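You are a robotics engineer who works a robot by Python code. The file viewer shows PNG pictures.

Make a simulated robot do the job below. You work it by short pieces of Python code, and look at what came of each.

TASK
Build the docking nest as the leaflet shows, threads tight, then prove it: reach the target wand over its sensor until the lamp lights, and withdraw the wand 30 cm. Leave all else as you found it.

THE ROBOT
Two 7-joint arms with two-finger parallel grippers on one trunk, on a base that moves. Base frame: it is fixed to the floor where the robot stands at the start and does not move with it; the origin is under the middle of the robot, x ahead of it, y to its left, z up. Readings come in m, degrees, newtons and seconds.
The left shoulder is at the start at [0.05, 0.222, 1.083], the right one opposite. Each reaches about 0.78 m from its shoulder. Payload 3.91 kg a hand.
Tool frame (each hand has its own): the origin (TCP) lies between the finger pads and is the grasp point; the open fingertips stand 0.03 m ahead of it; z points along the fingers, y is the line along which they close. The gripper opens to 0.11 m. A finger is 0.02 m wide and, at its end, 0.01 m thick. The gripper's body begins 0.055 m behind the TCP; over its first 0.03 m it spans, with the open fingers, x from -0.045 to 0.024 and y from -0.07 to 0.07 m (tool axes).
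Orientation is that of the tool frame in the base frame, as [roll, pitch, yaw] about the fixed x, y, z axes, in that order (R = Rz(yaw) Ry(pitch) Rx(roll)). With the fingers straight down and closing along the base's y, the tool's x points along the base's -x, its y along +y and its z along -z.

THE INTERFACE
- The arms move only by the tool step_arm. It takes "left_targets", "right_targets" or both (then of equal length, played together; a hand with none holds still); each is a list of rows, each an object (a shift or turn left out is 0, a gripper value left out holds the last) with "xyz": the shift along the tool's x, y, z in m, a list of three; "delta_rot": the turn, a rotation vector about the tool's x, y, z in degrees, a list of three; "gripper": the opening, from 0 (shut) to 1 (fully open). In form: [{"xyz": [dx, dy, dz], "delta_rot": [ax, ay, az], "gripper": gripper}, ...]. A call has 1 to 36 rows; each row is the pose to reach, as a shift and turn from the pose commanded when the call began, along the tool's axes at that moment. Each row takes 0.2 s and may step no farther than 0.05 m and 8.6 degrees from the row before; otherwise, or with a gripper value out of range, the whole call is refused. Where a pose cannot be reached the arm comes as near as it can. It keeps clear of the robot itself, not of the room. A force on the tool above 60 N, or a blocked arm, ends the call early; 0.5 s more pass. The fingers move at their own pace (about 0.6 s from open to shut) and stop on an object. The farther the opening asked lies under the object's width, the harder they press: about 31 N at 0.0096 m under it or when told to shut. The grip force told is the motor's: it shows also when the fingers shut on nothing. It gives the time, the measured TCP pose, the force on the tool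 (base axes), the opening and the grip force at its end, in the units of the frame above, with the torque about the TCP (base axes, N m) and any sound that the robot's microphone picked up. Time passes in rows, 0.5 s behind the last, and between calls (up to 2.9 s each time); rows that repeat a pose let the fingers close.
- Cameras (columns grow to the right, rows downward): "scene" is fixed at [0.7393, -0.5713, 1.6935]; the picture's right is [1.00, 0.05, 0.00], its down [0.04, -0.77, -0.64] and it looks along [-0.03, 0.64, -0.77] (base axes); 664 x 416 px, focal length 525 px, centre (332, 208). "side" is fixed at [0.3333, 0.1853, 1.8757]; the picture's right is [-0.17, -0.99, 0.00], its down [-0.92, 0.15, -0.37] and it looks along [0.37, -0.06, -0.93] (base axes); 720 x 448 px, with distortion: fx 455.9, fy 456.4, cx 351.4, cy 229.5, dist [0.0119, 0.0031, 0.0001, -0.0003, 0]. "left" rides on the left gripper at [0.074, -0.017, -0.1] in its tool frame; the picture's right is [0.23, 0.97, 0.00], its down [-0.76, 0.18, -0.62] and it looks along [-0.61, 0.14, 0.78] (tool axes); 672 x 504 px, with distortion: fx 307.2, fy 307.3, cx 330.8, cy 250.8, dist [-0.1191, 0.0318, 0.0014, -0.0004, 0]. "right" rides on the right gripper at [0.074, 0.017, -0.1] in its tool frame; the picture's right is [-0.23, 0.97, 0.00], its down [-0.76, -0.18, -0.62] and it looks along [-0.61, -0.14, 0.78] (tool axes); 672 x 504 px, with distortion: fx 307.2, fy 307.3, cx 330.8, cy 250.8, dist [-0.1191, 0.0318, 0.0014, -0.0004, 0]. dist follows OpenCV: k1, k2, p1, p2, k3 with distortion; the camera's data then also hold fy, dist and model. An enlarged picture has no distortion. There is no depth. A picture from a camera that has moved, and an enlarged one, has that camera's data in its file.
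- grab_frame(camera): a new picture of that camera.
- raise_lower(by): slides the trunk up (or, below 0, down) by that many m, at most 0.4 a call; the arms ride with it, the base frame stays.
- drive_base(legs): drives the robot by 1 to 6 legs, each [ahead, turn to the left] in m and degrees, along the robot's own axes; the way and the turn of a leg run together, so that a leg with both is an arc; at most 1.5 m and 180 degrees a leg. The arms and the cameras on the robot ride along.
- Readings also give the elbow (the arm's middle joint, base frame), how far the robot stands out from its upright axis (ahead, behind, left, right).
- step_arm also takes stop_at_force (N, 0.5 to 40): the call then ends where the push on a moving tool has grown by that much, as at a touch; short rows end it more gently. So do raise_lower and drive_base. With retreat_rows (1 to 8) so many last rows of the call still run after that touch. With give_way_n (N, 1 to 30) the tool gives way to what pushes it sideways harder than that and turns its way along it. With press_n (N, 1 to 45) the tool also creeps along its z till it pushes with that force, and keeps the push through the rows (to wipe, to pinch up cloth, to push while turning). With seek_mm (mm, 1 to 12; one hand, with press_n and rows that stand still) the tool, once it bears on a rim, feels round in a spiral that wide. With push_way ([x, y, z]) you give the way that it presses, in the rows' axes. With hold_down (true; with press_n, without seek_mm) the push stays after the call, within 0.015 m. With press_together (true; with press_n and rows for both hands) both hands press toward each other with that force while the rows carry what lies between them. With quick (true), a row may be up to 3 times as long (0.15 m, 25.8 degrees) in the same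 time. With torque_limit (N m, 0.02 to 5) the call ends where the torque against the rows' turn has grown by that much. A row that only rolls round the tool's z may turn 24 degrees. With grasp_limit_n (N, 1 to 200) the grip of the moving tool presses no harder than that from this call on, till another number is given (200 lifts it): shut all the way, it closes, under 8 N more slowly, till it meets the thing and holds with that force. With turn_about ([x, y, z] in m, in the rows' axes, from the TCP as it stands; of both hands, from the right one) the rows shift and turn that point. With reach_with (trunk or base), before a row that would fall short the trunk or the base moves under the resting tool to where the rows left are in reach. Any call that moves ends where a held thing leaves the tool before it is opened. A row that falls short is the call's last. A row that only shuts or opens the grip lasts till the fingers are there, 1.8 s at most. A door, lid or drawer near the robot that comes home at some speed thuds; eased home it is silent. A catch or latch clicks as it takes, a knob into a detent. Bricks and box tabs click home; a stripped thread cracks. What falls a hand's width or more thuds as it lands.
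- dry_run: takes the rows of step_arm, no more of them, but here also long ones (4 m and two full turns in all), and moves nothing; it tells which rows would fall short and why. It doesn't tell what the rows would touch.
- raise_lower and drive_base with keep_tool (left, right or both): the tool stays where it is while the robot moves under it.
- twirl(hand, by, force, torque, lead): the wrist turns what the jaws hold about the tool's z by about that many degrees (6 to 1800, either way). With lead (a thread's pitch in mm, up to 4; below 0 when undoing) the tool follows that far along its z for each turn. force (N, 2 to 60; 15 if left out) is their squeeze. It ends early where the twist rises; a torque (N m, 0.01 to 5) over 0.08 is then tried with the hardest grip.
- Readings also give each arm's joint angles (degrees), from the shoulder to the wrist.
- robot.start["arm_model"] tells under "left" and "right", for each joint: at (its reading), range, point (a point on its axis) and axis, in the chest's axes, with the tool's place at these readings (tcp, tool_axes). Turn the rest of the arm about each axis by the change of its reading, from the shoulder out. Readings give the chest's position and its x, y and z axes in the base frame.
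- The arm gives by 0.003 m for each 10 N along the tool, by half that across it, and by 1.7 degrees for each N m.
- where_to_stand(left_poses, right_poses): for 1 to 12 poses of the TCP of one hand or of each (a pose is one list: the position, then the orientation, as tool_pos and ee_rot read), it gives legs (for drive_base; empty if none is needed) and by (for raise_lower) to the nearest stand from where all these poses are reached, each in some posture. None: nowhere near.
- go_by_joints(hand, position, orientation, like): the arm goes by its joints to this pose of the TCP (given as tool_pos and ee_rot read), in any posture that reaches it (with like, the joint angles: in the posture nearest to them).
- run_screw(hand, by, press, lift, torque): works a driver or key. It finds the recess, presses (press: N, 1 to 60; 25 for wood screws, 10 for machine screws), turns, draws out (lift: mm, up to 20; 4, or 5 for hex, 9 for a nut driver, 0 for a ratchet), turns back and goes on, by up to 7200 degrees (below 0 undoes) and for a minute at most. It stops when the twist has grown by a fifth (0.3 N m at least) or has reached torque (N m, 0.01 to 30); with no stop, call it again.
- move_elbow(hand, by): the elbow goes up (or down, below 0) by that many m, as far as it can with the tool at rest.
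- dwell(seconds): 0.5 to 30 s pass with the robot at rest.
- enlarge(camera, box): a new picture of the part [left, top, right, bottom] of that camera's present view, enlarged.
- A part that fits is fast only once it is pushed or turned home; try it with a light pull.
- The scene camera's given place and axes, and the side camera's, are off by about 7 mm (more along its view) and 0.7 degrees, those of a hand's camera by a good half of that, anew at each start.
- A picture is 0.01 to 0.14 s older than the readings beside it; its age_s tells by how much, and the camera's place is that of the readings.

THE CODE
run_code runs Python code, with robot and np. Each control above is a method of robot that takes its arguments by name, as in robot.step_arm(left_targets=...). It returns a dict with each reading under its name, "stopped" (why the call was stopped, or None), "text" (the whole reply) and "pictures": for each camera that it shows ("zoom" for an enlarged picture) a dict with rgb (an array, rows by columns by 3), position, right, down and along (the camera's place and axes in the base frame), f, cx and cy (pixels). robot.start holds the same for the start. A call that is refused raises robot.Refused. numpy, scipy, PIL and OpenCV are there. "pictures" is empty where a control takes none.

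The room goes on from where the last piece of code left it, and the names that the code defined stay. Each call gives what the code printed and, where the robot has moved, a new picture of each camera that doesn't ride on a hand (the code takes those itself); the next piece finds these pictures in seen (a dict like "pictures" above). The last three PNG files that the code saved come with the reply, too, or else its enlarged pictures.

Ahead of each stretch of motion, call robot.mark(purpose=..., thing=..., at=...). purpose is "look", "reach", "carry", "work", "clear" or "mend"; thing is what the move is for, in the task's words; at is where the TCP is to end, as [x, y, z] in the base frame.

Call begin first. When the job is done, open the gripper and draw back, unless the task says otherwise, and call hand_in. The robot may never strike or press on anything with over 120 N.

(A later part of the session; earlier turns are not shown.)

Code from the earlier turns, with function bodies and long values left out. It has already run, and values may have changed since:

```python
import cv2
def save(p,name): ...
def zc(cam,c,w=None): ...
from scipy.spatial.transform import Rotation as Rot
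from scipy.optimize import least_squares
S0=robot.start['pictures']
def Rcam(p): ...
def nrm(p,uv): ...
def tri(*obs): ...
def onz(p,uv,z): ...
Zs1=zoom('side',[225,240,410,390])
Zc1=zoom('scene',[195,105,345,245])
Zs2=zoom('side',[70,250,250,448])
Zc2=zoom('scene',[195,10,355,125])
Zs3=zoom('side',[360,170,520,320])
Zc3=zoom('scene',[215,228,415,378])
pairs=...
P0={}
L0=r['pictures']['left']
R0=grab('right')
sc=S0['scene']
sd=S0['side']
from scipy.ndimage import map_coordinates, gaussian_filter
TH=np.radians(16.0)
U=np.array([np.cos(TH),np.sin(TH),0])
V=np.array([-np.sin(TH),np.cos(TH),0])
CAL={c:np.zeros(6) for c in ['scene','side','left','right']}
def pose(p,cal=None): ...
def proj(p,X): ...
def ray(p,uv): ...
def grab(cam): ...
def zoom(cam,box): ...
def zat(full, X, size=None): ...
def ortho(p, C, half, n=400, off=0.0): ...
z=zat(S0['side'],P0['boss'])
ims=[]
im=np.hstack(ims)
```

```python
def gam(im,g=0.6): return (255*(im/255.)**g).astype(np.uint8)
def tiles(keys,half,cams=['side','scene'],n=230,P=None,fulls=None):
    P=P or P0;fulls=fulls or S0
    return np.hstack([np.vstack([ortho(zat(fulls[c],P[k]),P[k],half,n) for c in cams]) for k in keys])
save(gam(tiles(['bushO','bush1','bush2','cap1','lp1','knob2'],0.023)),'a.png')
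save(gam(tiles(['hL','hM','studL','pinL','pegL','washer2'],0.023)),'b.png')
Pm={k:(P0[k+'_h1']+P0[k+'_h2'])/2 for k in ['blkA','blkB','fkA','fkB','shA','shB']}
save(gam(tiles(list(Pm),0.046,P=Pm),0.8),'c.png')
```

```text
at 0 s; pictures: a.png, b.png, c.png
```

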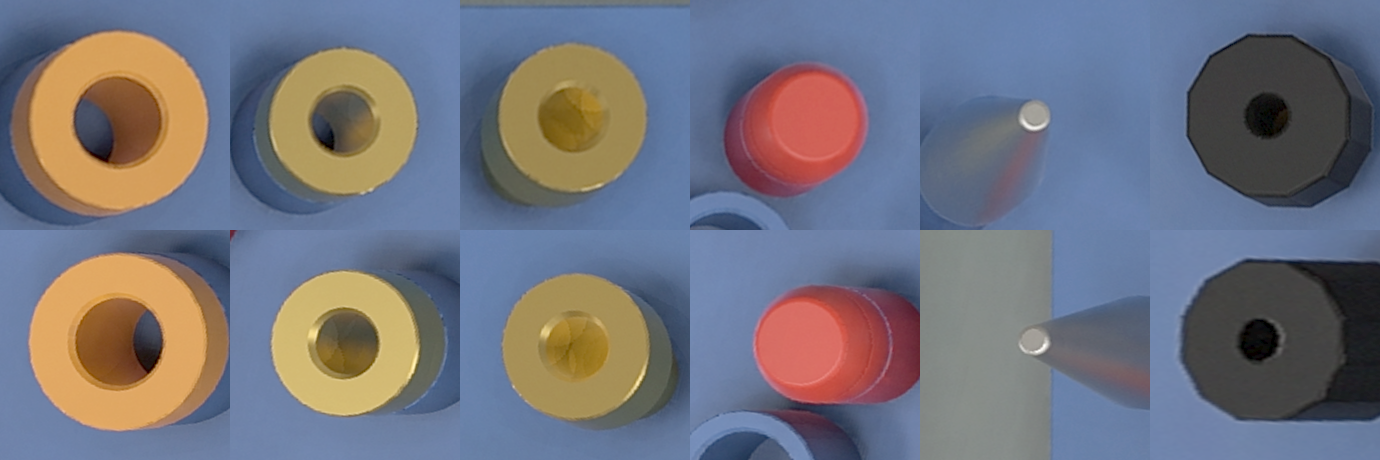

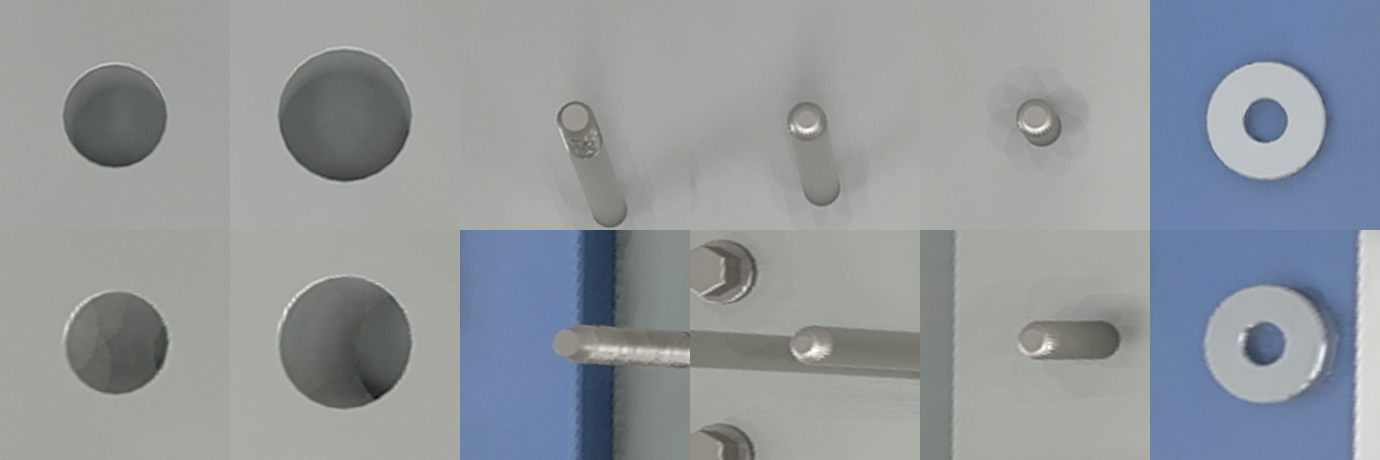

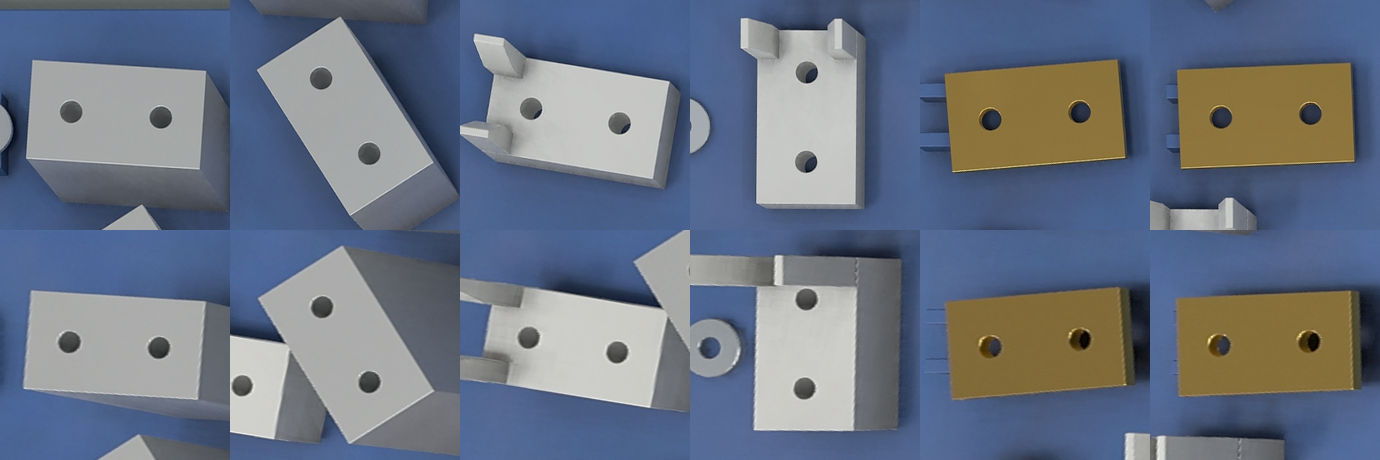

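```python
def sample(p,X,sm=0.8):
    key='_f%.2f'%sm
    if key not in p: p[key]=gaussian_filter(np.sqrt(p['rgb'].astype(np.float32)+4)*16,(sm,sm,0))
    uv=proj(p,X.reshape(-1,3));im=p[key];H,W=im.shape[:2]
    out=np.stack([map_coordinates(im[...,c],[uv[:,1],uv[:,0]],order=1,mode='nearest') for c in range(3)],-1)
    ok=(uv[:,0]>1)&(uv[:,0]<W-2)&(uv[:,1]>1)&(uv[:,1]<H-2)
    return out.reshape(X.shape[:-1]+(3,)),ok.reshape(X.shape[:-1])
def fitc(p,C,r,srch=0.002,rtol=0.0008,arc=None,fixr=False):
    # horizontal circle at height C[2]; returns centre, radius, score
    C=np.array(C,float);a=np.linspace(0,2*np.pi,120,endpoint=False)
    if arc is not None: a=np.radians(np.linspace(arc[0],arc[1],120))
    D=np.cos(a)[:,None]*U+np.sin(a)[:,None]*V
    st=0.0001;half=r+rtol+srch+0.001;n=int(half/st)
    s=np.arange(-n,n+1)*st
    im,ok=sample(p,C+s[:,None,None]*U+s[None,:,None]*V)
    im=gaussian_filter(im,(1.2,1.2,0))
    gu=np.gradient(im,axis=0)*ok[...,None];gv=np.gradient(im,axis=1)*ok[...,None]
    ca,sa=np.cos(a),np.sin(a)
    def score(du,dv,rr,order=0):
        du=np.asarray(du)[...,None];dv=np.asarray(dv)[...,None];rr=np.asarray(rr)[...,None]
        i=(du+rr*ca)/st+n;j=(dv+rr*sa)/st+n
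        if order==0:
            i=np.rint(i).astype(int);j=np.rint(j).astype(int)
            g=gu[i,j]*ca[:,None]+gv[i,j]*sa[:,None]
        else:
            g=np.stack([map_coordinates(gu[...,c],[i,j],order=1)*ca+map_coordinates(gv[...,c],[i,j],order=1)*sa for c in range(3)],-1)
        return np.sqrt(np.linalg.norm(g,axis=-1)).mean(-1)
    g1=np.arange(-srch,srch+1e-9,0.0002);rs=[r] if fixr else np.arange(r-rtol,r+rtol+1e-9,0.0002)
    A,B=np.meshgrid(g1,g1,indexing='ij');best=(-1,)
    for rr in rs:
        sc=score(A,B,np.full_like(A,rr));k=np.argmax(sc)
        if sc.flat[k]>best[0]:best=(sc.flat[k],A.flat[k],B.flat[k],rr)
    from scipy.optimize import minimize
    x0=np.array(best[1:])*1000
    f=lambda x:-float(score(x[0]/1000,x[1]/1000,(r if fixr else x[2]/1000),1))
    res=minimize(f,x0,method='Nelder-Mead',options=dict(xatol=0.005,fatol=1e-4,initial_simplex=np.vstack([x0,x0+0.1*np.eye(3)])))
    x=res.x/1000
    return C+x[0]*U+x[1]*V,(r if fixr else x[2]),-res.fun
def tile(p,C,r,label,n=170,half=None):
    half=half or r*1.35+0.002
    im=gam(ortho(p,C,half,n),0.7).copy()
    for a in np.linspace(0,2*np.pi,24,endpoint=False):
        x=(n-1)/2+r/half*n/2*np.cos(a);y=(n-1)/2+r/half*n/2*np.sin(a)
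        cv2.circle(im,(int(round(x*16)),int(round(y*16))),14,(0,255,0),-1,cv2.LINE_AA,4)
    cv2.putText(im,label,(2,12),cv2.FONT_HERSHEY_SIMPLEX,0.42,(255,255,255),2);cv2.putText(im,label,(2,12),cv2.FONT_HERSHEY_SIMPLEX,0.42,(200,0,0),1)
    return im
def sheet(ims,name,cols=8):
    ims=list(ims)
    while len(ims)%cols and len(ims)>cols: ims.append(np.zeros_like(ims[0]))
    save(np.vstack([np.hstack(ims[i:i+cols]) for i in range(0,len(ims),cols)]),name)
RAD=dict(hL=.0103,hR=.0103,hM=.0133,boss=.0187,sleeve=.0235,bushO=.0178,bush1=.0147,bush2=.0147,washer2=.012,lp1=.003,lp2=.003,
 tL1=.0075,tL2=.0075,tL3=.0075,tL4=.0075,tR1=.0075,tR2=.0075,tR3=.0075,tR4=.0075,studL=.0025,studR=.0025,pinL=.0025,pinR=.0025,pegL=.0025,pegR=.0025)
for k in Pm:RAD[k+'_h1']=RAD[k+'_h2']=.0045
P0['tL4']=P0['tL1']+P0['tL3']-P0['tL2']
for c in ['side','scene']:
    ims=[]
    for k in RAD:
        if k=='tL4' and c=='side':continue
        z=zat(S0[c],P0[k]);C,r,s=fitc(z,P0[k],RAD[k],0.002)
        ims.append(tile(z,C,r,'%s %.1f %.1f'%(k,r*2000,s)))
    sheet(ims,c+'.png')
```

```text
at 0 s; pictures: side.png, scene.png
```

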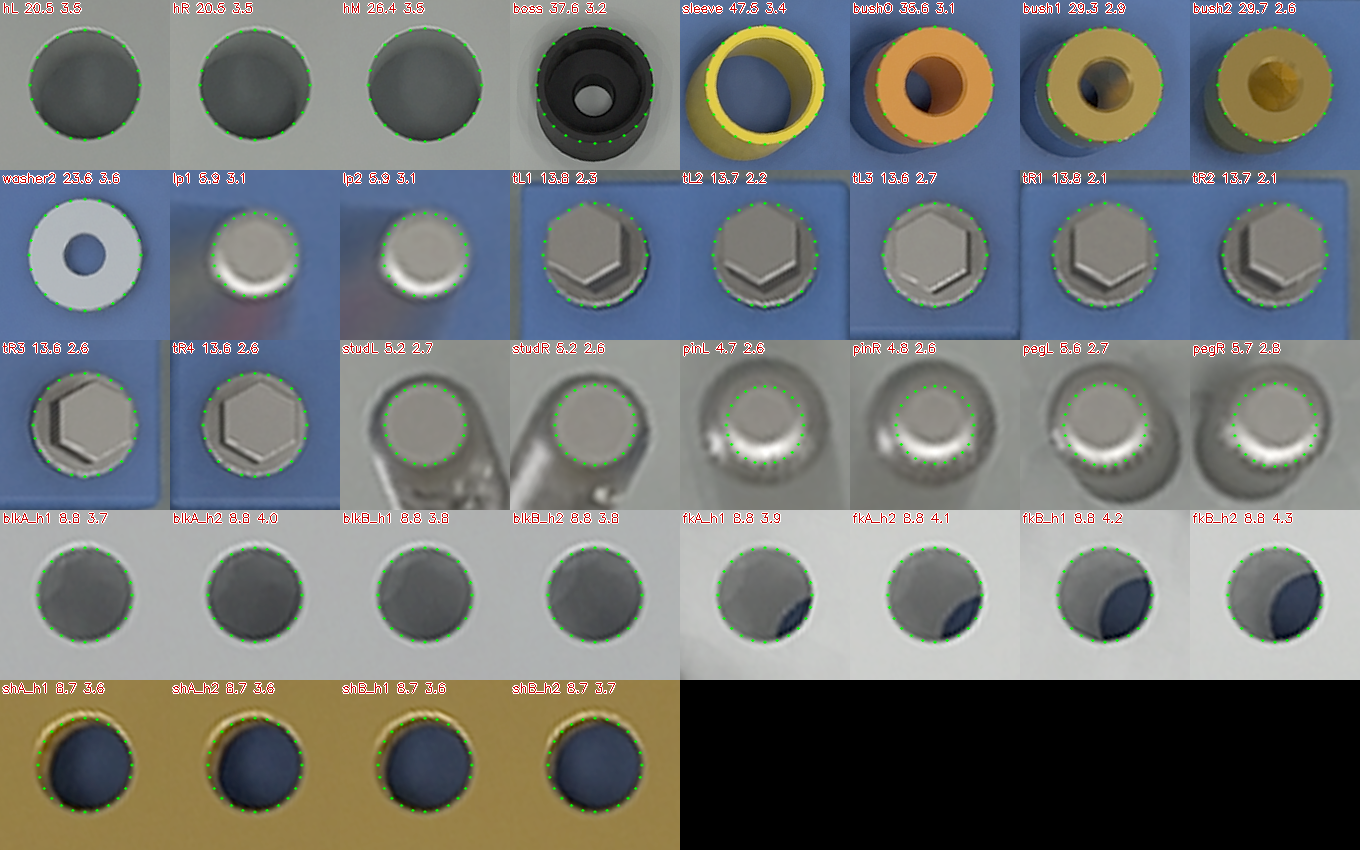

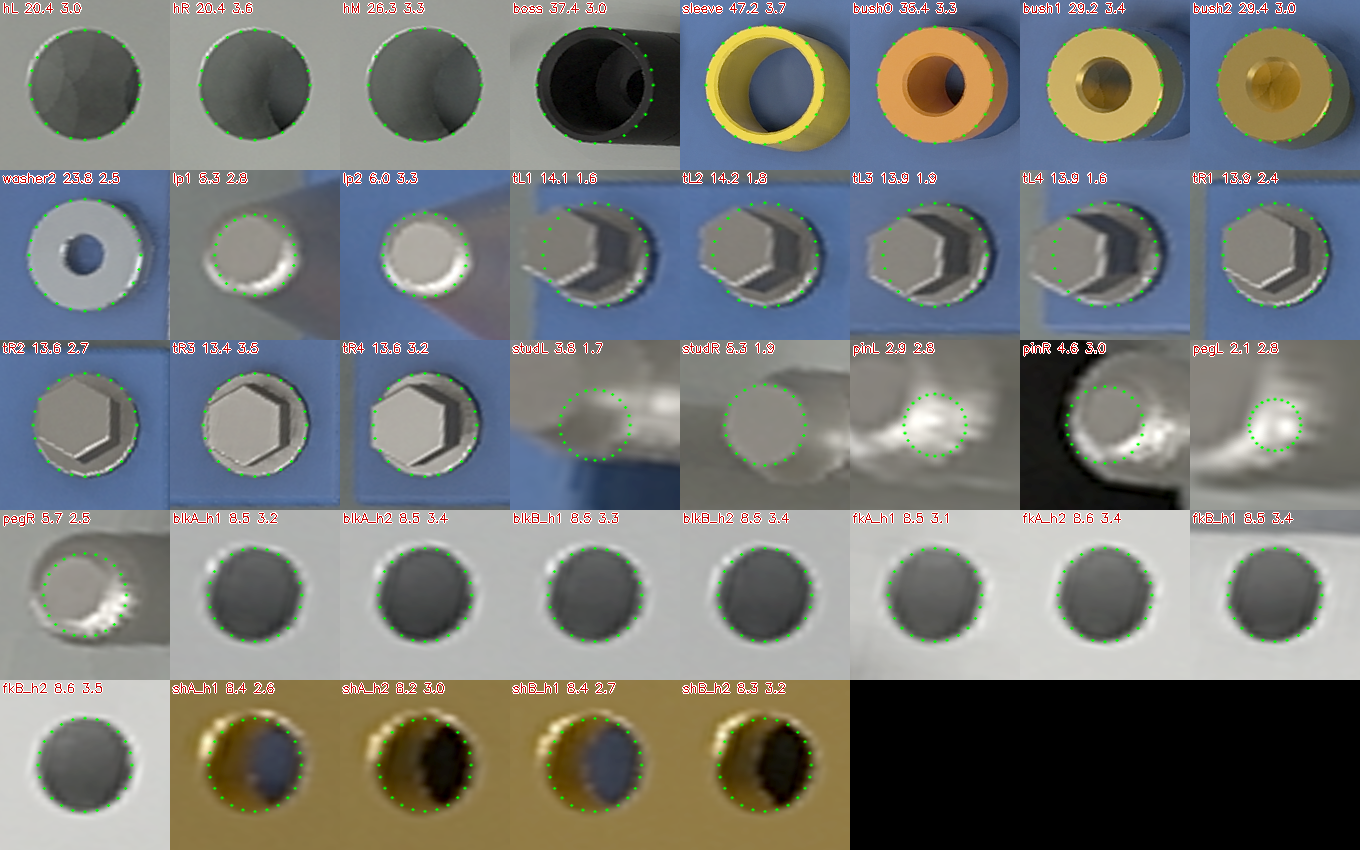

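```python
VIEWS={};OBS=[];PT={k:v.copy() for k,v in P0.items()}
for k in ['tL1','tL2','tL3','tL4','tR1','tR2','tR3','tR4']:PT[k][2]=0.855;RAD[k]=0.0069
def addview(name,p):
    VIEWS[name]=dict(cam=p['cam'],position=np.array(p['position']),right=p['right'],down=p['down'],along=p['along'],fix=np.zeros(6))
def addobs(vn,k,z,C,sig=0.0002):
    o,R=pose(z);Y=(C-o)@R
    OBS[:]=[ob for ob in OBS if not(ob[0]==vn and ob[1]==k)]
    OBS.append((vn,k,Y[:2]/Y[2],sig))
def dropobs(vn,ks):
    OBS[:]=[ob for ob in OBS if not(ob[0]==vn and ob[1] in ks)]
def observe(vn,full,keys,srch=0.002,sig=0.0002,add=True):
    if vn not in VIEWS:addview(vn,full)
    ims=[]
    for k in keys:
        uv=proj(full,PT[k])[0];H,W=full['rgb'].shape[:2]
        if not(5<uv[0]<W-5 and 5<uv[1]<H-5): print('out',k);continue
        z=zat(full,PT[k],2*(RAD[k]+srch)*1.25)
        if 'fix' in full:z['fix']=full['fix']
        C,r,s=fitc(z,PT[k],RAD[k],srch,0.0005)
        if add:addobs(vn,k,z,C,sig*(2 if k[0]=='t' else 1))
        d=C-PT[k]
        ims.append(tile(z,C,r,'%s %.1f %.1f'%(k,r*2000,s)))
        cv2.putText(ims[-1],'%.1f %.1f'%(d@U*1000,d@V*1000),(2,165),cv2.FONT_HERSHEY_SIMPLEX,0.42,(255,0,0),1)
    return ims
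good=[k for k in RAD if k[:3] not in('stu','pin','peg')]
observe('side',S0['side'],[k for k in good if k!='tL4']+['studL','studR'],0.003)
observe('scene',S0['scene'],good+['studR'],0.003)
ims=observe('L0',L0,['tL3','tL4','washer2','shA_h1','shB_h2','hL','tR4','bushO','bush1'],0.009)
ims+=observe('R0',R0,['tR3','tR4','bushO','bush1','boss'],0.009)
sheet(ims,'a.png')
```

```text
at 0 s; pictures: a.png
```

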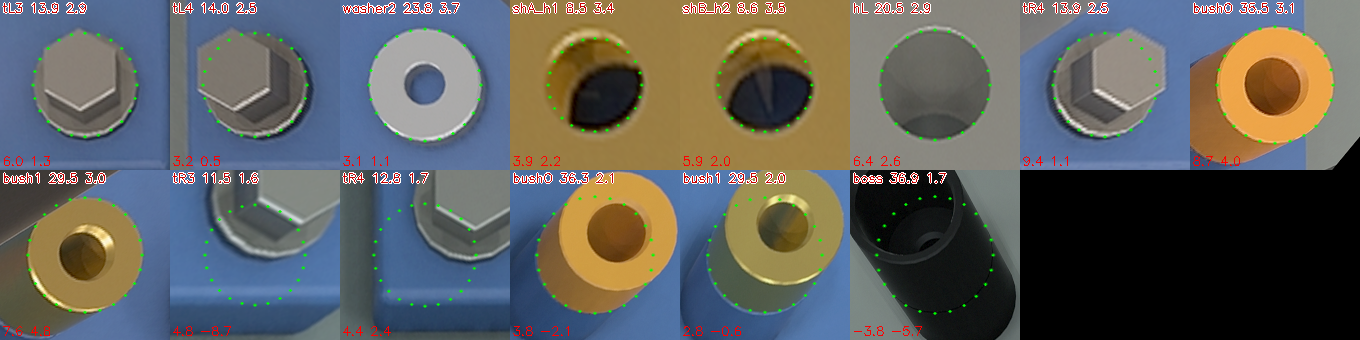

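```python
OBS[:]=[o for o in OBS if o[0]!='R0']
ZG=[['hL','hM','hR'],['tL1','tL2','tL3','tL4','tR1','tR2','tR3','tR4'],['blkA_h1','blkA_h2','blkB_h1','blkB_h2'],['fkA_h1','fkA_h2','fkB_h1','fkB_h2'],['shA_h1','shA_h2','shB_h1','shB_h2'],['lp1','lp2'],['studL','studR']]
SP,SR=0.0005,np.radians(0.1)
def BA(verbose=True,extra=None):
    cams=list(CAL);hv=[v for v in VIEWS if VIEWS[v]['cam'] in('left','right') and any(o[0]==v for o in OBS)]
    pts=sorted({o[1] for o in OBS})
    x0=np.concatenate([CAL[c] for c in cams]+[VIEWS[v]['fix'] for v in hv]+[PT[k] for k in pts])
    Pinit=np.array([PT[k] for k in pts]);ip={k:i for i,k in enumerate(pts)}
    byv={}
    for i,o in enumerate(OBS):byv.setdefault(o[0],[]).append(i)
    pre={}
    for v,ii in byv.items():
        R=Rcam(VIEWS[v]);u,s,vt=np.linalg.svd(R)
        pre[v]=(u@vt,np.array([ip[OBS[i][1]] for i in ii]),np.array([OBS[i][2] for i in ii]),np.array([OBS[i][3] for i in ii]))
    def f(x,det=False):
        cal={c:x[6*i:6*i+6] for i,c in enumerate(cams)};n=6*len(cams)
        fx={v:x[n+6*i:n+6*i+6] for i,v in enumerate(hv)};n+=6*len(hv)
        P=x[n:].reshape(-1,3);res=[];D={}
        for v,(R0_,idx,nn,sg) in pre.items():
            c=cal[VIEWS[v]['cam']];o=VIEWS[v]['position']+R0_@c[:3];R=R0_@Rot.from_rotvec(c[3:]).as_matrix()
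            if v in fx:o=o+fx[v][:3];R=Rot.from_rotvec(fx[v][3:]).as_matrix()@R
            Y=(P[idx]-o)@R;e=(Y[:,:2]/Y[:,2:]-nn)*Y[:,2:]
            D[v]=e;e=e/sg[:,None];res.append((np.sign(e)*np.sqrt(2*4*(np.sqrt(1+e*e/4)-1))).ravel())
        if det:return D
        for c in cams:
            k=1 if c in('scene','side') else 0.55
            res.append(cal[c]/(k*np.array([.005,.005,.008,.008,.008,.008])))
        for v in hv:res.append(fx[v]/np.array([SP]*3+[SR]*3))
        res.append(((P-Pinit)/0.05).ravel())
        for g in ZG:
            zz=np.array([P[ip[k],2] for k in g if k in ip])
            if len(zz)>1:res.append((zz-zz.mean())/0.00015)
        if extra:res.append(np.array(extra({k:P[i] for k,i in ip.items()})))
        return np.concatenate(res)
    s=least_squares(f,x0,x_scale=0.001,method='lm');x=s.x
    for i,c in enumerate(cams):CAL[c]=x[6*i:6*i+6].copy()
    n=6*len(cams)
    for i,v in enumerate(hv):VIEWS[v]['fix']=x[n+6*i:n+6*i+6].copy()
    n+=6*len(hv)
    for i,k in enumerate(pts):PT[k]=x[n+3*i:n+3*i+3].copy()
    cov=np.linalg.inv(s.jac.T@s.jac);sd=np.sqrt(np.diag(cov))
    D=f(x,True)
    if verbose:
        print('cost',round(2*s.cost,1),'n',len(OBS))
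        for i,c in enumerate(cams):print(c,(CAL[c][:3]*1000).round(2),np.degrees(CAL[c][3:]).round(2),'sd',(sd[6*i:6*i+3]*1000).round(1),np.degrees(sd[6*i+3:6*i+6]).round(2))
        for v in list(D)[-verbose if verbose>1 else 0:]:
            e=np.linalg.norm(D[v],axis=1)*1000;w=[(OBS[byv[v][i]][1],round(e[i],2)) for i in np.argsort(-e)[:2]]
            print(v,len(e),'rms',np.sqrt((e**2).mean()).round(2),w,(VIEWS[v]['fix'][:3]*1000).round(2),np.degrees(VIEWS[v]['fix'][3:]).round(2))
        k='hM';print('sd hM',(sd[n+3*ip[k]:n+3*ip[k]+3]*1000).round(2),PT[k].round(4))
BA()
ims=observe('R0',R0,['tR3','tR4','bushO','bush1','boss'],0.009)
sheet(ims,'a.png')
```

```text
cost 13.0 n 73
scene [ 0.29 -3.55 -4.23] [-0.09  0.33 -0.63] sd [3.6 3.2 5.4] [0.05 0.13 0.15]
side [-0.05  1.28  3.17] [ 0.38 -0.18 -0.21] sd [2.5 2.9 4.3] [0.13 0.11 0.17]
left [-0.53 -0.79  0.35] [-0.03 -0.21  0.11] sd [2.3 2.3 3.1] [0.16 0.14 0.15]
right [0. 0. 0.] [0. 0. 0.] sd [2.8 2.8 4.4] [0.25 0.25 0.25]
side 32 rms 0.06 [('tR4', np.float64(0.15)), ('lp1', np.float64(0.13))] [0. 0. 0.] [0. 0. 0.]
scene 32 rms 0.11 [('tL4', np.float64(0.45)), ('tL3', np.float64(0.24))] [0. 0. 0.] [0. 0. 0.]
L0 9 rms 0.11 [('tL4', np.float64(0.25)), ('tL3', np.float64(0.16))] [-0.01 -0.02 -0.02] [-0.01 -0.01 -0.03]
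sd hM [2.95 2.5  3.68] [0.617  0.2465 0.862 ]
at 0 s; pictures: a.png
```

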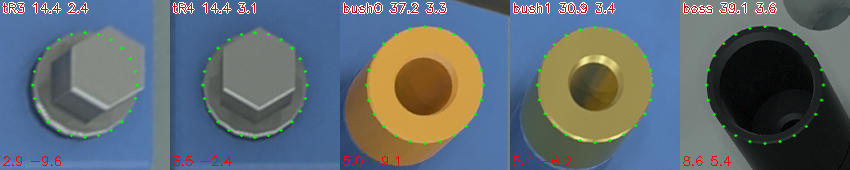

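```python
BA()
def uv_(X): d=X-PT['boss'];return np.array([d@U,d@V,X[2]])*1000
for k in PT:
    if any(o[1]==k for o in OBS):print(k,PT[k].round(4),uv_(PT[k]).round(1))
d=PT['hL']-PT['hR'];print(np.linalg.norm(d),np.degrees(np.arctan2(-d[0],d[1])))
```

```text
cost 17.1 n 78
scene [-0.95 -5.01 -7.05] [-0.09  0.37 -0.59] sd [3.2 2.6 4.8] [0.05 0.11 0.13]
side [0.59 0.54 0.39] [ 0.4  -0.15 -0.16] sd [2.3 2.7 4. ] [0.12 0.11 0.14]
left [-1.01  0.63 -2.22] [-0.06 -0.25  0.15] sd [2.1 2.  2.6] [0.16 0.13 0.14]
right [ 0.7  -1.69  6.1 ] [ 0.1   0.07 -0.1 ] sd [2.  2.  2.5] [0.22 0.17 0.15]
side 32 rms 0.06 [('tR4', np.float64(0.15)), ('lp1', np.float64(0.12))] [0. 0. 0.] [0. 0. 0.]
scene 32 rms 0.1 [('tL4', np.float64(0.41)), ('tL3', np.float64(0.23))] [0. 0. 0.] [0. 0. 0.]
L0 9 rms 0.11 [('tL4', np.float64(0.23)), ('tL3', np.float64(0.14))] [ 0.01 -0.03  0.04] [-0.01 -0.01 -0.04]
R0 5 rms 0.03 [('bush1', np.float64(0.04)), ('bushO', np.float64(0.04))] [ 0.01  0.02 -0.1 ] [0.   0.02 0.02]
sd hM [2.59 2.1  3.09] [0.6167 0.2455 0.8655]
hL [0.5758 0.3783 0.8655] [ 61.7 139.3 865.5]
hM [0.6167 0.2455 0.8655] [6.440e+01 3.000e-01 8.655e+02]
hR [0.6538 0.1116 0.8654] [  63.2 -138.7  865.4]
studL [0.5296 0.3317 0.9461] [  4.4 107.1 946.1]
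studR [0.5898 0.126  0.9461] [   5.6 -107.2  946.1]
boss [0.5548 0.2275 0.8949] [  0.    0.  894.9]
tL1 [0.6564 0.7421 0.8588] [239.4 466.7 858.8]
tL2 [0.7241 0.5105 0.8588] [240.7 225.4 858.8]
tL3 [0.4021 0.4166 0.8588] [-94.7 223.9 858.8]
tR1 [0.7834 0.0606 0.8588] [ 173.7 -223.4  858.8]
tR2 [ 0.8427 -0.1424  0.8588] [ 174.8 -434.9  858.8]
tR3 [ 0.5876 -0.2171  0.8588] [ -91.  -436.4  858.8]
tR4 [ 0.5282 -0.0141  0.8588] [ -92.2 -224.8  858.8]
sleeve [ 0.7392 -0.0922  0.8811] [  89.2 -358.1  881.1]
bushO [ 0.6136 -0.1693  0.8832] [ -52.9 -397.6  883.2]
bush1 [ 0.5931 -0.0976  0.883 ] [ -52.8 -323.   883. ]
bush2 [ 0.8091 -0.103   0.8807] [ 153.3 -387.8  880.7]
lp1 [ 0.6416 -0.0162  0.9236] [  16.2 -258.2  923.6]
lp2 [ 0.6597 -0.078   0.9237] [  16.6 -322.6  923.7]
washer2 [0.4103 0.5606 0.8601] [-47.1 360.1 860.1]
blkA_h1 [0.6436 0.6023 0.9022] [188.6 335.8 902.2]
blkA_h2 [0.6515 0.5674 0.9022] [186.6 300.1 902.2]
blkB_h1 [0.5901 0.5652 0.9022] [127.1 315.  902.2]
blkB_h2 [0.5666 0.5384 0.9022] [ 97.1 295.6 902.2]
fkA_h1 [0.5396 0.6664 0.8717] [106.4 426.1 871.7]
fkA_h2 [0.5439 0.6309 0.8717] [100.7 390.8 871.7]
fkB_h1 [0.4442 0.514  0.8717] [-27.4 305.9 871.7]
fkB_h2 [0.4099 0.5043 0.8717] [-63.  306.1 871.7]
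shA_h1 [0.4644 0.6321 0.8697] [ 24.6 413.9 869.7]
shA_h2 [0.4773 0.5988 0.8697] [ 27.8 378.3 869.7]
shB_h1 [0.4984 0.5208 0.8697] [ 26.6 297.5 869.7]
shB_h2 [0.5098 0.487  0.8697] [ 28.2 261.9 869.7]
tL4 [0.3345 0.6477 0.8588] [-95.9 464.7 858.8]
0.27797093491558644 16.310620882953454
at 0 s; pictures: none, as the robot has not moved
```

```python
TH=np.radians(16.31)
U=np.array([np.cos(TH),np.sin(TH),0]);V=np.array([-np.sin(TH),np.cos(TH),0])
for z,c in [(Zs1,'side'),(Zs2,'side'),(Zs3,'side'),(Zc1,'scene'),(Zc2,'scene'),(Zc3,'scene')]:z['cam']=c
for k,(a,ua,b,ub) in pairs.items():
    if not any(o[1]==k for o in OBS):
        PT[k]=tri((a,ua),(b,ub))[0];print(k,PT[k].round(4),uv_(PT[k]).round(1))
PT['washer1']=onz(Zs2,(276,130),0.868);print('washer1',uv_(PT['washer1']))
def W(u,v,z):return np.array([*(PT['boss']+U*u+V*v)[:2],z])
C=W(0.04,0.6,0.865)
z1=zat(S0['scene'],C,0.2);z2=zoom('side',[0,330,190,448]);z3=zoom('left',[520,200,660,330])
save(np.hstack([ortho(z1,C,0.15,450),ortho(z2,C,0.15,450),ortho(z3,C,0.15,450)]),'a.png')
save(zoom('scene',[205,0,315,60]),'b.png')
yaw=196.31-360
Rp=[[*W(u,v,0.90),180,0,yaw] for u,v in [(0.153,-0.388),(0.062,0.139),(-0.053,-0.398),(0,0),(-0.053,0.139)]]
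Lp=[[*W(u,v,0.90),180,0,yaw] for u,v in [(0.2,0.25),(0.19,0.37),(0,-0.108),(0.1,0.6),(0.13,0),(-0.06,0.41)]]
r=robot.where_to_stand(left_poses=Lp,right_poses=Rp);print(r['text'])
```

```text
pl_FL [0.4319 0.3669 0.8658] [-78.8 168.3 865.8]
pl_BL [0.5932 0.4135 0.8653] [ 89.  167.8 865.3]
pl_BR [0.6879 0.0901 0.8653] [  89.1 -169.2  865.3]
pl_FR [0.5263 0.0433 0.8659] [ -79.1 -168.7  865.9]
pinL [0.54   0.2977 0.9252] [  5.5  71.6 925.2]
pinR [0.5799 0.1603 0.9245] [  5.2 -71.5 924.5]
pegL [0.4651 0.3458 0.8776] [-52.9 138.7 877.6]
pegR [0.5434 0.0792 0.8769] [ -52.6 -139.1  876.9]
sensor [ 0.6857 -0.1481  0.911 ] [  20.1 -397.2  911. ]
ringnut [ 0.7297 -0.014   0.8719] [ 100.  -280.9  871.9]
cap1 [ 0.6065 -0.042   0.8777] [ -26.1 -273.2  877.7]
cap2 [ 0.7481 -0.1505  0.878 ] [  79.3 -417.   878. ]
knob1 [0.6775 0.5257 0.88  ] [201.5 251.8 880. ]
knob2 [0.4032 0.6146 0.879 ] [-36.8 414.2 879. ]
washer1 [198.55948648 382.10167621 868.        ]
legs: [[0.0, 26.6], [0.3354, 0.0], [0.0, -11.6]]
by: 0.1
at 0 s; pictures: scene, side, a.png, b.png
```

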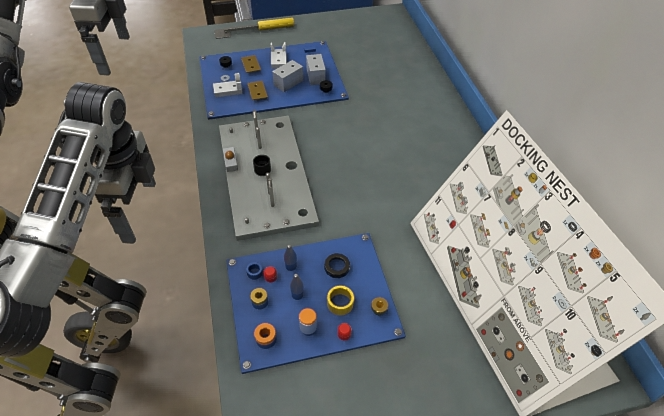

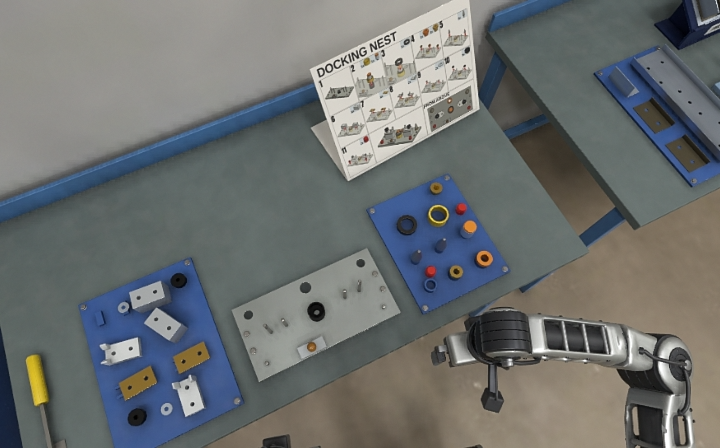

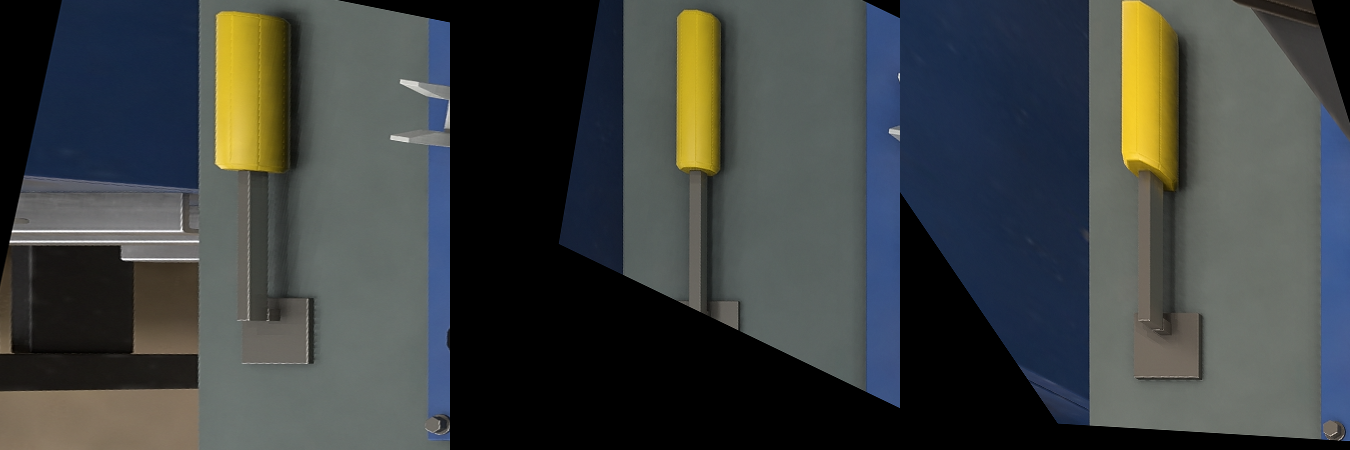

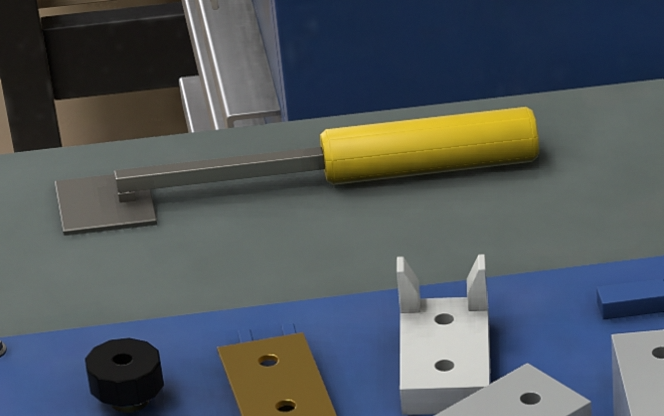

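```python
AM=robot.start['arm_model']
def fk(h,q):
    m=AM[h];R=np.eye(3);t=np.zeros(3);pts=[];axs=[]
    for i in range(7):
        a=np.array(m['axis'][i]);a=a/np.linalg.norm(a);p=np.array(m['point'][i])
        pts.append(R@p+t);axs.append(R@a)
        Ri=Rot.from_rotvec(a*np.radians(q[i]-m['at'][i])).as_matrix()
        t=t+R@(p-Ri@p);R=R@Ri
    return R@np.array(m['tcp'])+t,R@np.array(m['tool_axes']).T,np.array(pts),np.array(axs)
for h in AM:
    m=AM[h];p=np.array(m['point']);print(h,np.linalg.norm(p[3]-p[1]),np.linalg.norm(p[5]-p[3]))
    print([round(np.linalg.norm(fk(h,m['at'][:3]+[e]+m['at'][4:])[2][5]-p[1]),4) for e in [2,10,20,30,40,50,60,90,120,144]])
def Rdown(yaw):return Rot.from_euler('xyz',[180,0,yaw],degrees=True).as_matrix()
def ik(h,p,R,q0,w=0.0):
    rg=np.array(AM[h]['range']);q0=np.clip(q0,rg[:,0]+.1,rg[:,1]-.1)
    def f(q):
        t,Rq,_,_=fk(h,q);return np.r_[(t-p)*1000,Rot.from_matrix(Rq@R.T).as_rotvec()*300,(q-q0)*0.002]
    s=least_squares(f,q0,bounds=(rg[:,0],rg[:,1]),max_nfev=60);return s.x,np.linalg.norm(s.fun[:6])
RT=[(0.153,-0.388,0),(0.089,-0.358,0),(0.079,-0.417,0),(-0.053,-0.398,0),(-0.026,-0.273,0),(0,0,0),(0.062,0.139,0),(0.062,-0.139,0),(-0.053,0.139,0),(-0.053,-0.139,0)]
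LT=[(0.2,0.25,0),(0.198,0.382,0),(0.188,0.318,-90),(0.188,0.318,90),(0.005,-0.09,-90),(0.005,-0.09,90),(0.005,0.09,-90),(0.005,0.09,90),(0.13,0.58,0),(0.15,0,0),(-0.04,0.41,0),(-0.045,0.306,0)]
for su,sv,cz in [(-0.36,0.01,1.083),(-0.35,0.01,1.14)]:
  print(su,sv,cz)
  for h,T in [('right',RT),('left',LT)]:
    for u,v,dy in T:
        out=[]
        for z in [0.89,0.99]:
            p=np.array([u-su,v-sv,z-cz]);q,e=ik(h,p,Rdown(180+dy),np.array([40,70,-20 if h=='right' else 20,80,-40,70,0.]) if h=='left' else np.array([60,70,-30,80,-40,70,0.]))
            wd=np.linalg.norm(p+[0,0,.19]-np.array(AM[h]['point'][1]));out.append('%.3f e%.1f %s'%(wd,e,q.round(0)))
        print(h,u,v,dy,*out)
```

```text
left 0.2983392364406666 0.28875110389399383
[np.float64(0.5863), np.float64(0.587), np.float64(0.5838), np.float64(0.5761), np.float64(0.5641), np.float64(0.5477), np.float64(0.5272), np.float64(0.4425), np.float64(0.3275), np.float64(0.2192)]
right 0.2982880487046036 0.28872672200542854
[np.float64(0.5863), np.float64(0.5869), np.float64(0.5837), np.float64(0.576), np.float64(0.564), np.float64(0.5477), np.float64(0.5272), np.float64(0.4424), np.float64(0.3275), np.float64(0.2192)]
-0.36 0.01 1.083
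right 0.153 -0.388 0 0.495 e0.0 [  80.   56.  -74.   73.  -98.   95. -164.] 0.505 e0.0 [  92.   54.  -74.   69.  -95.  107. -165.]
right 0.089 -0.358 0 0.425 e0.0 [  71.   65.  -66.   95.  -97.   98. -152.] 0.436 e0.0 [  84.   62.  -63.   92.  -92.  112. -152.]
right 0.079 -0.417 0 0.440 e0.0 [  72.   71.  -68.   91.  -96.   95. -162.] 0.450 e0.0 [  82.   68.  -61.   88.  -94.  112. -162.]
right -0.053 -0.398 0 0.317 e0.0 [  44.   98.  -48.  122.  -87.   84. -153.] 0.332 e0.0 [  54.   94.  -36.  119.  -79.  105. -152.]
right -0.026 -0.273 0 0.290 e0.0 [  67.   73.  -65.  129.  -93.   96. -126.] 0.306 e0.0 [  80.   69.  -57.  125.  -79.  111. -124.]
right 0 0 0 0.376 e0.0 [ 95.  18. -96. 108. -86.  84. -90.] 0.388 e0.0 [106.  18. -88. 105. -74.  92. -93.]
right 0.062 0.139 0 0.512 e0.0 [  89.  -11.  -89.   67.  -92.   91. -103.] 0.521 e0.0 [  98.  -12.  -81.   63.  -86.  100. -104.]
right 0.062 -0.139 0 0.379 e0.0 [  88.   41.  -88.  107.  -91.   91. -114.] 0.391 e0.0 [  94.   39.  -77.  104.  -83.  104. -114.]
right -0.053 0.139 0 0.435 e0.0 [ 96.  -9. -96.  92. -84.  83. -80.] 0.446 e0.0 [109.  -8. -88.  89. -71.  89. -83.]
right -0.053 -0.139 0 0.267 e0.0 [ 74.  48. -74. 134. -95. 100. -96.] 0.284 e0.0 [ 93.  46. -70. 130. -74. 105. -94.]
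left 0.2 0.25 0 0.510 e0.0 [  81.   34.  -73.   67. -102.   97. -149.] 0.519 e0.0 [  89.   31.  -67.   63. -101.  110. -150.]
left 0.198 0.382 0 0.530 e0.0 [  83.   45.  -76.   59.  -99.   95. -167.] 0.538 e0.0 [  94.   42.  -76.   55.  -97.  105. -168.]
left 0.188 0.318 -90 0.505 e0.0 [  70.   39.  -53.   69. -114.  106.  112.] 0.515 e0.0 [-55. 147.  41.  65. -52.  80. 106.]
left 0.188 0.318 90 0.505 e0.0 [ 82.  43. -76.  69. -99.  96. -65.] 0.515 e0.0 [  89.   40.  -68.   65. -100.  109.  -66.]
left 0.005 -0.09 -90 0.451 e4.9 [  64.   -9.  -64.   87. -120.  115.  172.] 0.461 e157.5 [-66. 147.  84. 118. -69.  71. 172.]
left 0.005 -0.09 90 0.451 e0.0 [ 98.  -3. -99.  88. -81.  81.  -0.] 0.461 e157.1 [-66. 147.  84. 119. -70.  71.  -5.]
left 0.005 0.09 -90 0.346 e22.8 [-66. 147.  64. 119. -78.  68. 170.] 0.359 e7.6 [-66. 147.  82. 114. -69.  87. 169.]
left 0.005 0.09 90 0.346 e0.0 [ 79.  31. -79. 116. -96.  99.  -7.] 0.359 e7.5 [-66. 147.  82. 114. -69.  87. -11.]
left 0.13 0.58 0 0.561 e66.6 [ 100.   69. -106.   70.  -90.   82. -172.] 0.569 e73.3 [ 110.   68. -102.   68.  -90.   96. -172.]
left 0.15 0 0 0.515 e0.0 [  81.    4.  -75.   65. -104.   99. -121.] 0.524 e0.0 [  93.    3.  -74.   61.  -95.  106. -122.]
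left -0.04 0.41 0 0.323 e0.0 [  17.   97.  -22.  121.  -87.   82. -152.] 0.338 e0.0 [  35.   87.  -13.  118.  -82.  110. -150.]
left -0.045 0.306 0 0.275 e0.0 [  47.   76.  -43.  132.  -95.  100. -128.] 0.292 e0.0 [  76.   74.  -52.  128.  -78.  111. -125.]
-0.35 0.01 1.14
right 0.153 -0.388 0 0.490 e0.0 [  72.   57.  -74.   75. -100.   89. -163.] 0.488 e0.0 [  85.   57.  -74.   75.  -96.  100. -163.]
right 0.089 -0.358 0 0.420 e0.0 [  63.   66.  -67.   97. -101.   90. -152.] 0.417 e0.0 [  76.   66.  -64.   97.  -94.  103. -151.]
right 0.079 -0.417 0 0.435 e0.0 [  61.   72.  -65.   92.  -99.   88. -162.] 0.433 e0.0 [  74.   72.  -62.   93.  -94.  103. -161.]
right -0.053 -0.398 0 0.315 e0.0 [  37.   98.  -53.  123.  -94.   73. -152.] 0.312 e0.0 [  54.   99.  -49.  124.  -82.   91. -154.]
right -0.026 -0.273 0 0.287 e0.0 [  57.   74.  -68.  129. -102.   88. -126.] 0.284 e0.0 [  74.   74.  -63.  130.  -86.  102. -125.]
right 0 0 0 0.372 e0.0 [  91.   17. -103.  109.  -93.   78.  -88.] 0.370 e0.0 [101.  19. -93. 110. -80.  87. -89.]
right 0.062 0.139 0 0.508 e0.0 [  83.  -10.  -93.   68.  -96.   86. -101.] 0.506 e0.0 [  92.  -10.  -85.   69.  -89.   95. -101.]
right 0.062 -0.139 0 0.374 e0.0 [  75.   42.  -83.  109. -102.   90. -114.] 0.371 e0.0 [  93.   42.  -86.  109.  -86.   95. -112.]
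right -0.053 0.139 0 0.434 e0.0 [  89.  -10. -101.   93.  -91.   80.  -77.] 0.431 e0.0 [ 98.  -9. -89.  93. -82.  89. -78.]
right -0.053 -0.139 0 0.265 e0.0 [  86.   49. -100.  134. -101.   83.  -93.] 0.261 e0.0 [ 86.  48. -76. 135. -84.  99. -93.]
left 0.2 0.25 0 0.504 e0.0 [  75.   35.  -76.   70. -103.   91. -147.] 0.502 e0.0 [  83.   35.  -68.   70. -102.  104. -147.]
left 0.198 0.382 0 0.523 e0.0 [  78.   47.  -79.   62.  -98.   87. -166.] 0.522 e0.0 [  86.   46.  -73.   62.  -99.  101. -165.]
left 0.188 0.318 -90 0.499 e0.0 [  58.   37.  -43.   71. -123.  104.  110.] 0.497 e0.0 [  76.   42.  -58.   72. -107.  108.  115.]
left 0.188 0.318 90 0.499 e0.0 [  70.   43.  -67.   71. -107.   94.  -65.] 0.497 e0.0 [ 86.  44. -74.  72. -97. 101. -63.]
left 0.005 -0.09 -90 0.448 e0.0 [  53.   -9.  -63.   88. -132.  115.  168.] 0.445 e23.2 [  72.   -9.  -64.   85. -112.  115.  172.]
left 0.005 -0.09 90 0.448 e0.0 [  73.   -3.  -84.   88. -107.   96.   -0.] 0.445 e0.0 [ 81.  -5. -74.  89. -99. 107.   1.]
left 0.005 0.09 -90 0.342 e0.0 [  49.   25.  -58.  117. -120.  115.  165.] 0.339 e11.1 [-66. 147.  73. 119. -74.  76. 171.]
left 0.005 0.09 90 0.342 e0.0 [  61.   30.  -70.  117. -111.  104.  -10.] 0.339 e0.0 [ 72.  27. -63. 117. -96. 114.  -5.]
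left 0.13 0.58 0 0.556 e62.7 [  94.   69. -108.   70.  -90.   75. -172.] 0.554 e66.0 [ 105.   70. -105.   71.  -90.   89. -172.]
left 0.15 0 0 0.510 e0.0 [  74.    5.  -76.   67. -109.   95. -120.] 0.508 e0.0 [  92.    6.  -85.   68.  -90.   96. -118.]
left -0.04 0.41 0 0.321 e0.0 [   5.   98.  -23.  122.  -92.   70. -150.] 0.318 e0.0 [  32.   99.  -28.  122.  -82.   90. -152.]
left -0.045 0.306 0 0.272 e0.0 [  31.   75.  -40.  133. -105.   93. -129.] 0.268 e0.0 [  58.   77.  -46.  133.  -86.  104. -126.]
at 0 s; pictures: none, as the robot has not moved
```

```python
def show(r,h=None):
    ks=['stopped','clock']+[k for k in r if (h is None and k.endswith(('tool_pos','ee_rot'))) or (h and k.startswith(h+'_'))]+['chest position']
    print({k:(np.round(r[k],4).tolist() if r[k] is not None and not isinstance(r[k],str) else r[k]) for k in ks if k in r})
    std=('clock','left_','right_','trunk travel','robot x','stands out','chest ')
    ex=[l for l in r['text'].split('\n') if not l.startswith(std)]
    if ex:print('  >>',' | '.join(ex))
st=W(-0.35,0.01,0)
robot.mark(purpose='reach',thing='the stand at the bench, in reach of the nest and its parts',at=W(0.05,-0.027,1.13).tolist())
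r=robot.raise_lower(by=0.07);print(r['text'])
L1=grab('left');R1=grab('right')
ims=observe('L1',L1,['tL3','tL4','washer2','shA_h1','hL','tR4','bushO','bush1'],0.003)
ims+=observe('R1',R1,['tR3','tR4','bushO','bush1','boss','hR'],0.003)
sheet(ims,'a.png')
b=np.degrees(np.arctan2(st[1],st[0]));d=np.hypot(*st[:2])
r=robot.drive_base(legs=[[0,float(b)],[float(d),0],[0,float(16.3-b)]]);print(r['text'])
L2=grab('left');R2=grab('right');save(np.hstack([L2['rgb'],R2['rgb']]),'b.png')
```

```text
clock: 1.4
left_tool_pos: [0.2817, 0.2888, 1.2065]
left_ee_rot: [-180.0, -0.1, 179.9]
left_force: [0.3, -1.0, 0.0]
left_moment: [-0.01, 0.02, 0.04]
left_finger_gap: 0.11
left_gripper_force: 0.0
left_joint angles: [0.9, 123.0, 35.1, 116.4, -43.7, 101.6, -138.1]
left_elbow: [0.0655, 0.4664, 1.3233]
right_tool_pos: [0.4024, -0.0372, 1.1296]
right_ee_rot: [179.9, 0.0, -180.0]
right_force: [-0.6, -0.9, 0.6]
right_moment: [0.0, 0.03, -0.02]
right_finger_gap: 0.1102
right_gripper_force: 0.1
right_joint angles: [99.2, 17.4, -69.3, 93.2, -79.2, 112.6, -100.4]
right_elbow: [0.3339, -0.2952, 1.2071]
trunk travel left (down, up): [-0.395, 0.087]
robot x, y, heading: [-0.0027, -0.0039, -0.1]
stands out: [0.447, 0.293, 0.54, 0.359]
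chest position: [0.0002, 0.0002, 1.1527]
chest axes: [[1.0, 0.0, -0.0002], [0.0, 1.0, 0.0], [0.0002, 0.0, 1.0]]
clock: 6.0
left_tool_pos: [0.4034, 0.4957, 1.2074]
left_ee_rot: [180.0, 0.0, -163.8]
left_force: [0.3, 0.7, 0.4]
left_moment: [0.02, 0.02, -0.01]
left_finger_gap: 0.11
left_gripper_force: 0.0
left_joint angles: [0.9, 123.1, 35.1, 116.3, -43.7, 101.7, -138.2]
left_elbow: [0.147, 0.604, 1.3236]
right_tool_pos: [0.6115, 0.216, 1.1308]
right_ee_rot: [180.0, -0.1, -163.6]
right_force: [0.5, 0.0, -0.4]
right_moment: [0.01, 0.03, 0.01]
right_finger_gap: 0.1102
right_gripper_force: 0.0
right_joint angles: [99.2, 17.4, -69.3, 93.3, -79.1, 112.6, -100.3]
right_elbow: [0.6204, -0.0503, 1.2068]
trunk travel left (down, up): [-0.395, 0.088]
robot x, y, heading: [0.2164, 0.1361, 16.3]
stands out: [0.446, 0.293, 0.54, 0.358]
chest position: [0.2155, 0.139, 1.1536]
chest axes: [[0.9599, 0.2805, 0.0], [-0.2805, 0.9599, -0.0002], [0.0, 0.0002, 1.0]]
at 6 s; pictures: scene, side, a.png, b.png
```

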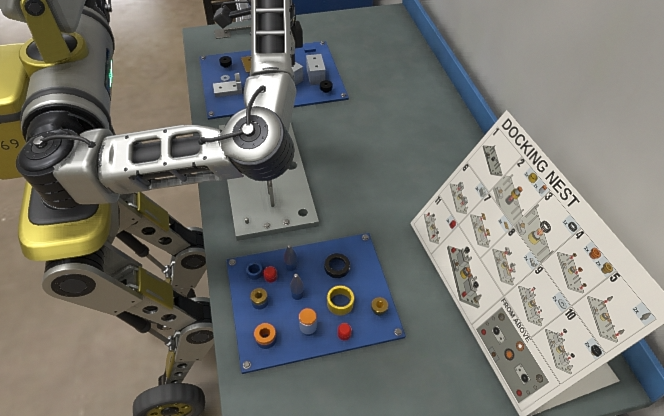

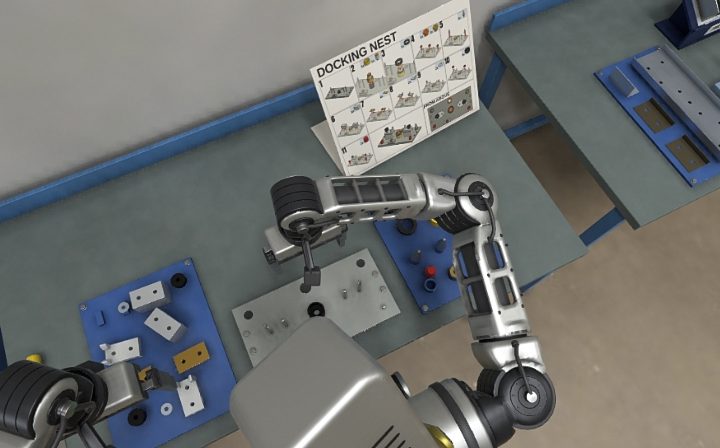

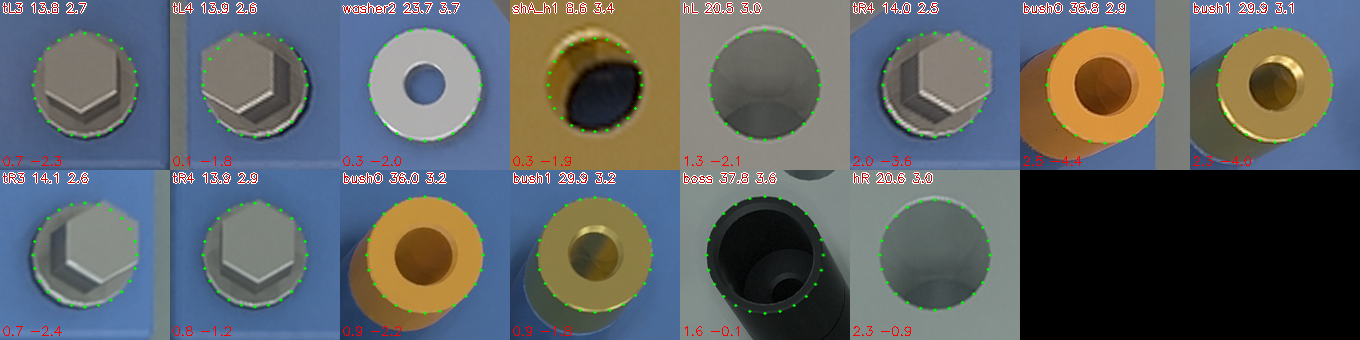

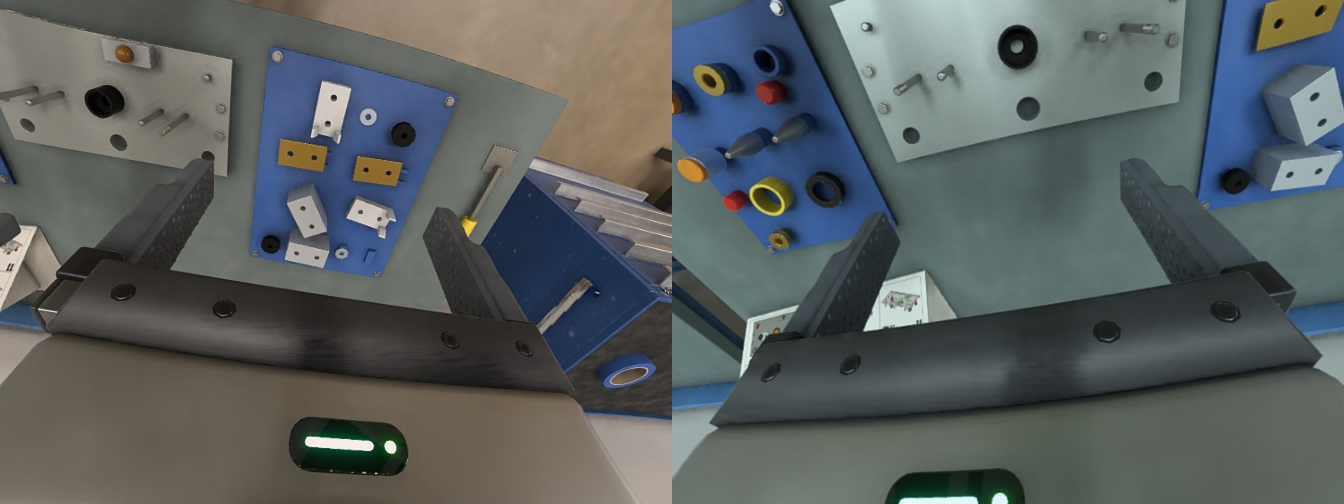

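```python
SP,SR=0.0007,np.radians(0.07)
BA(False)
RAD['washer1']=0.012
ims=observe('L2',L2,['tL1','tL3','tL4','washer2','hM','hR','boss']+[k+s for k in Pm for s in('_h1','_h2')],0.004)
ims+=observe('R2',R2,['hL','hM','hR','boss','sleeve','bush1','bush2','tR4','lp1','lp2','blkA_h1','blkA_h2','blkB_h1','blkB_h2','shB_h1','shB_h2'],0.004)
sheet(ims,'a.png')
```

```text
at 6 s; pictures: a.png
```

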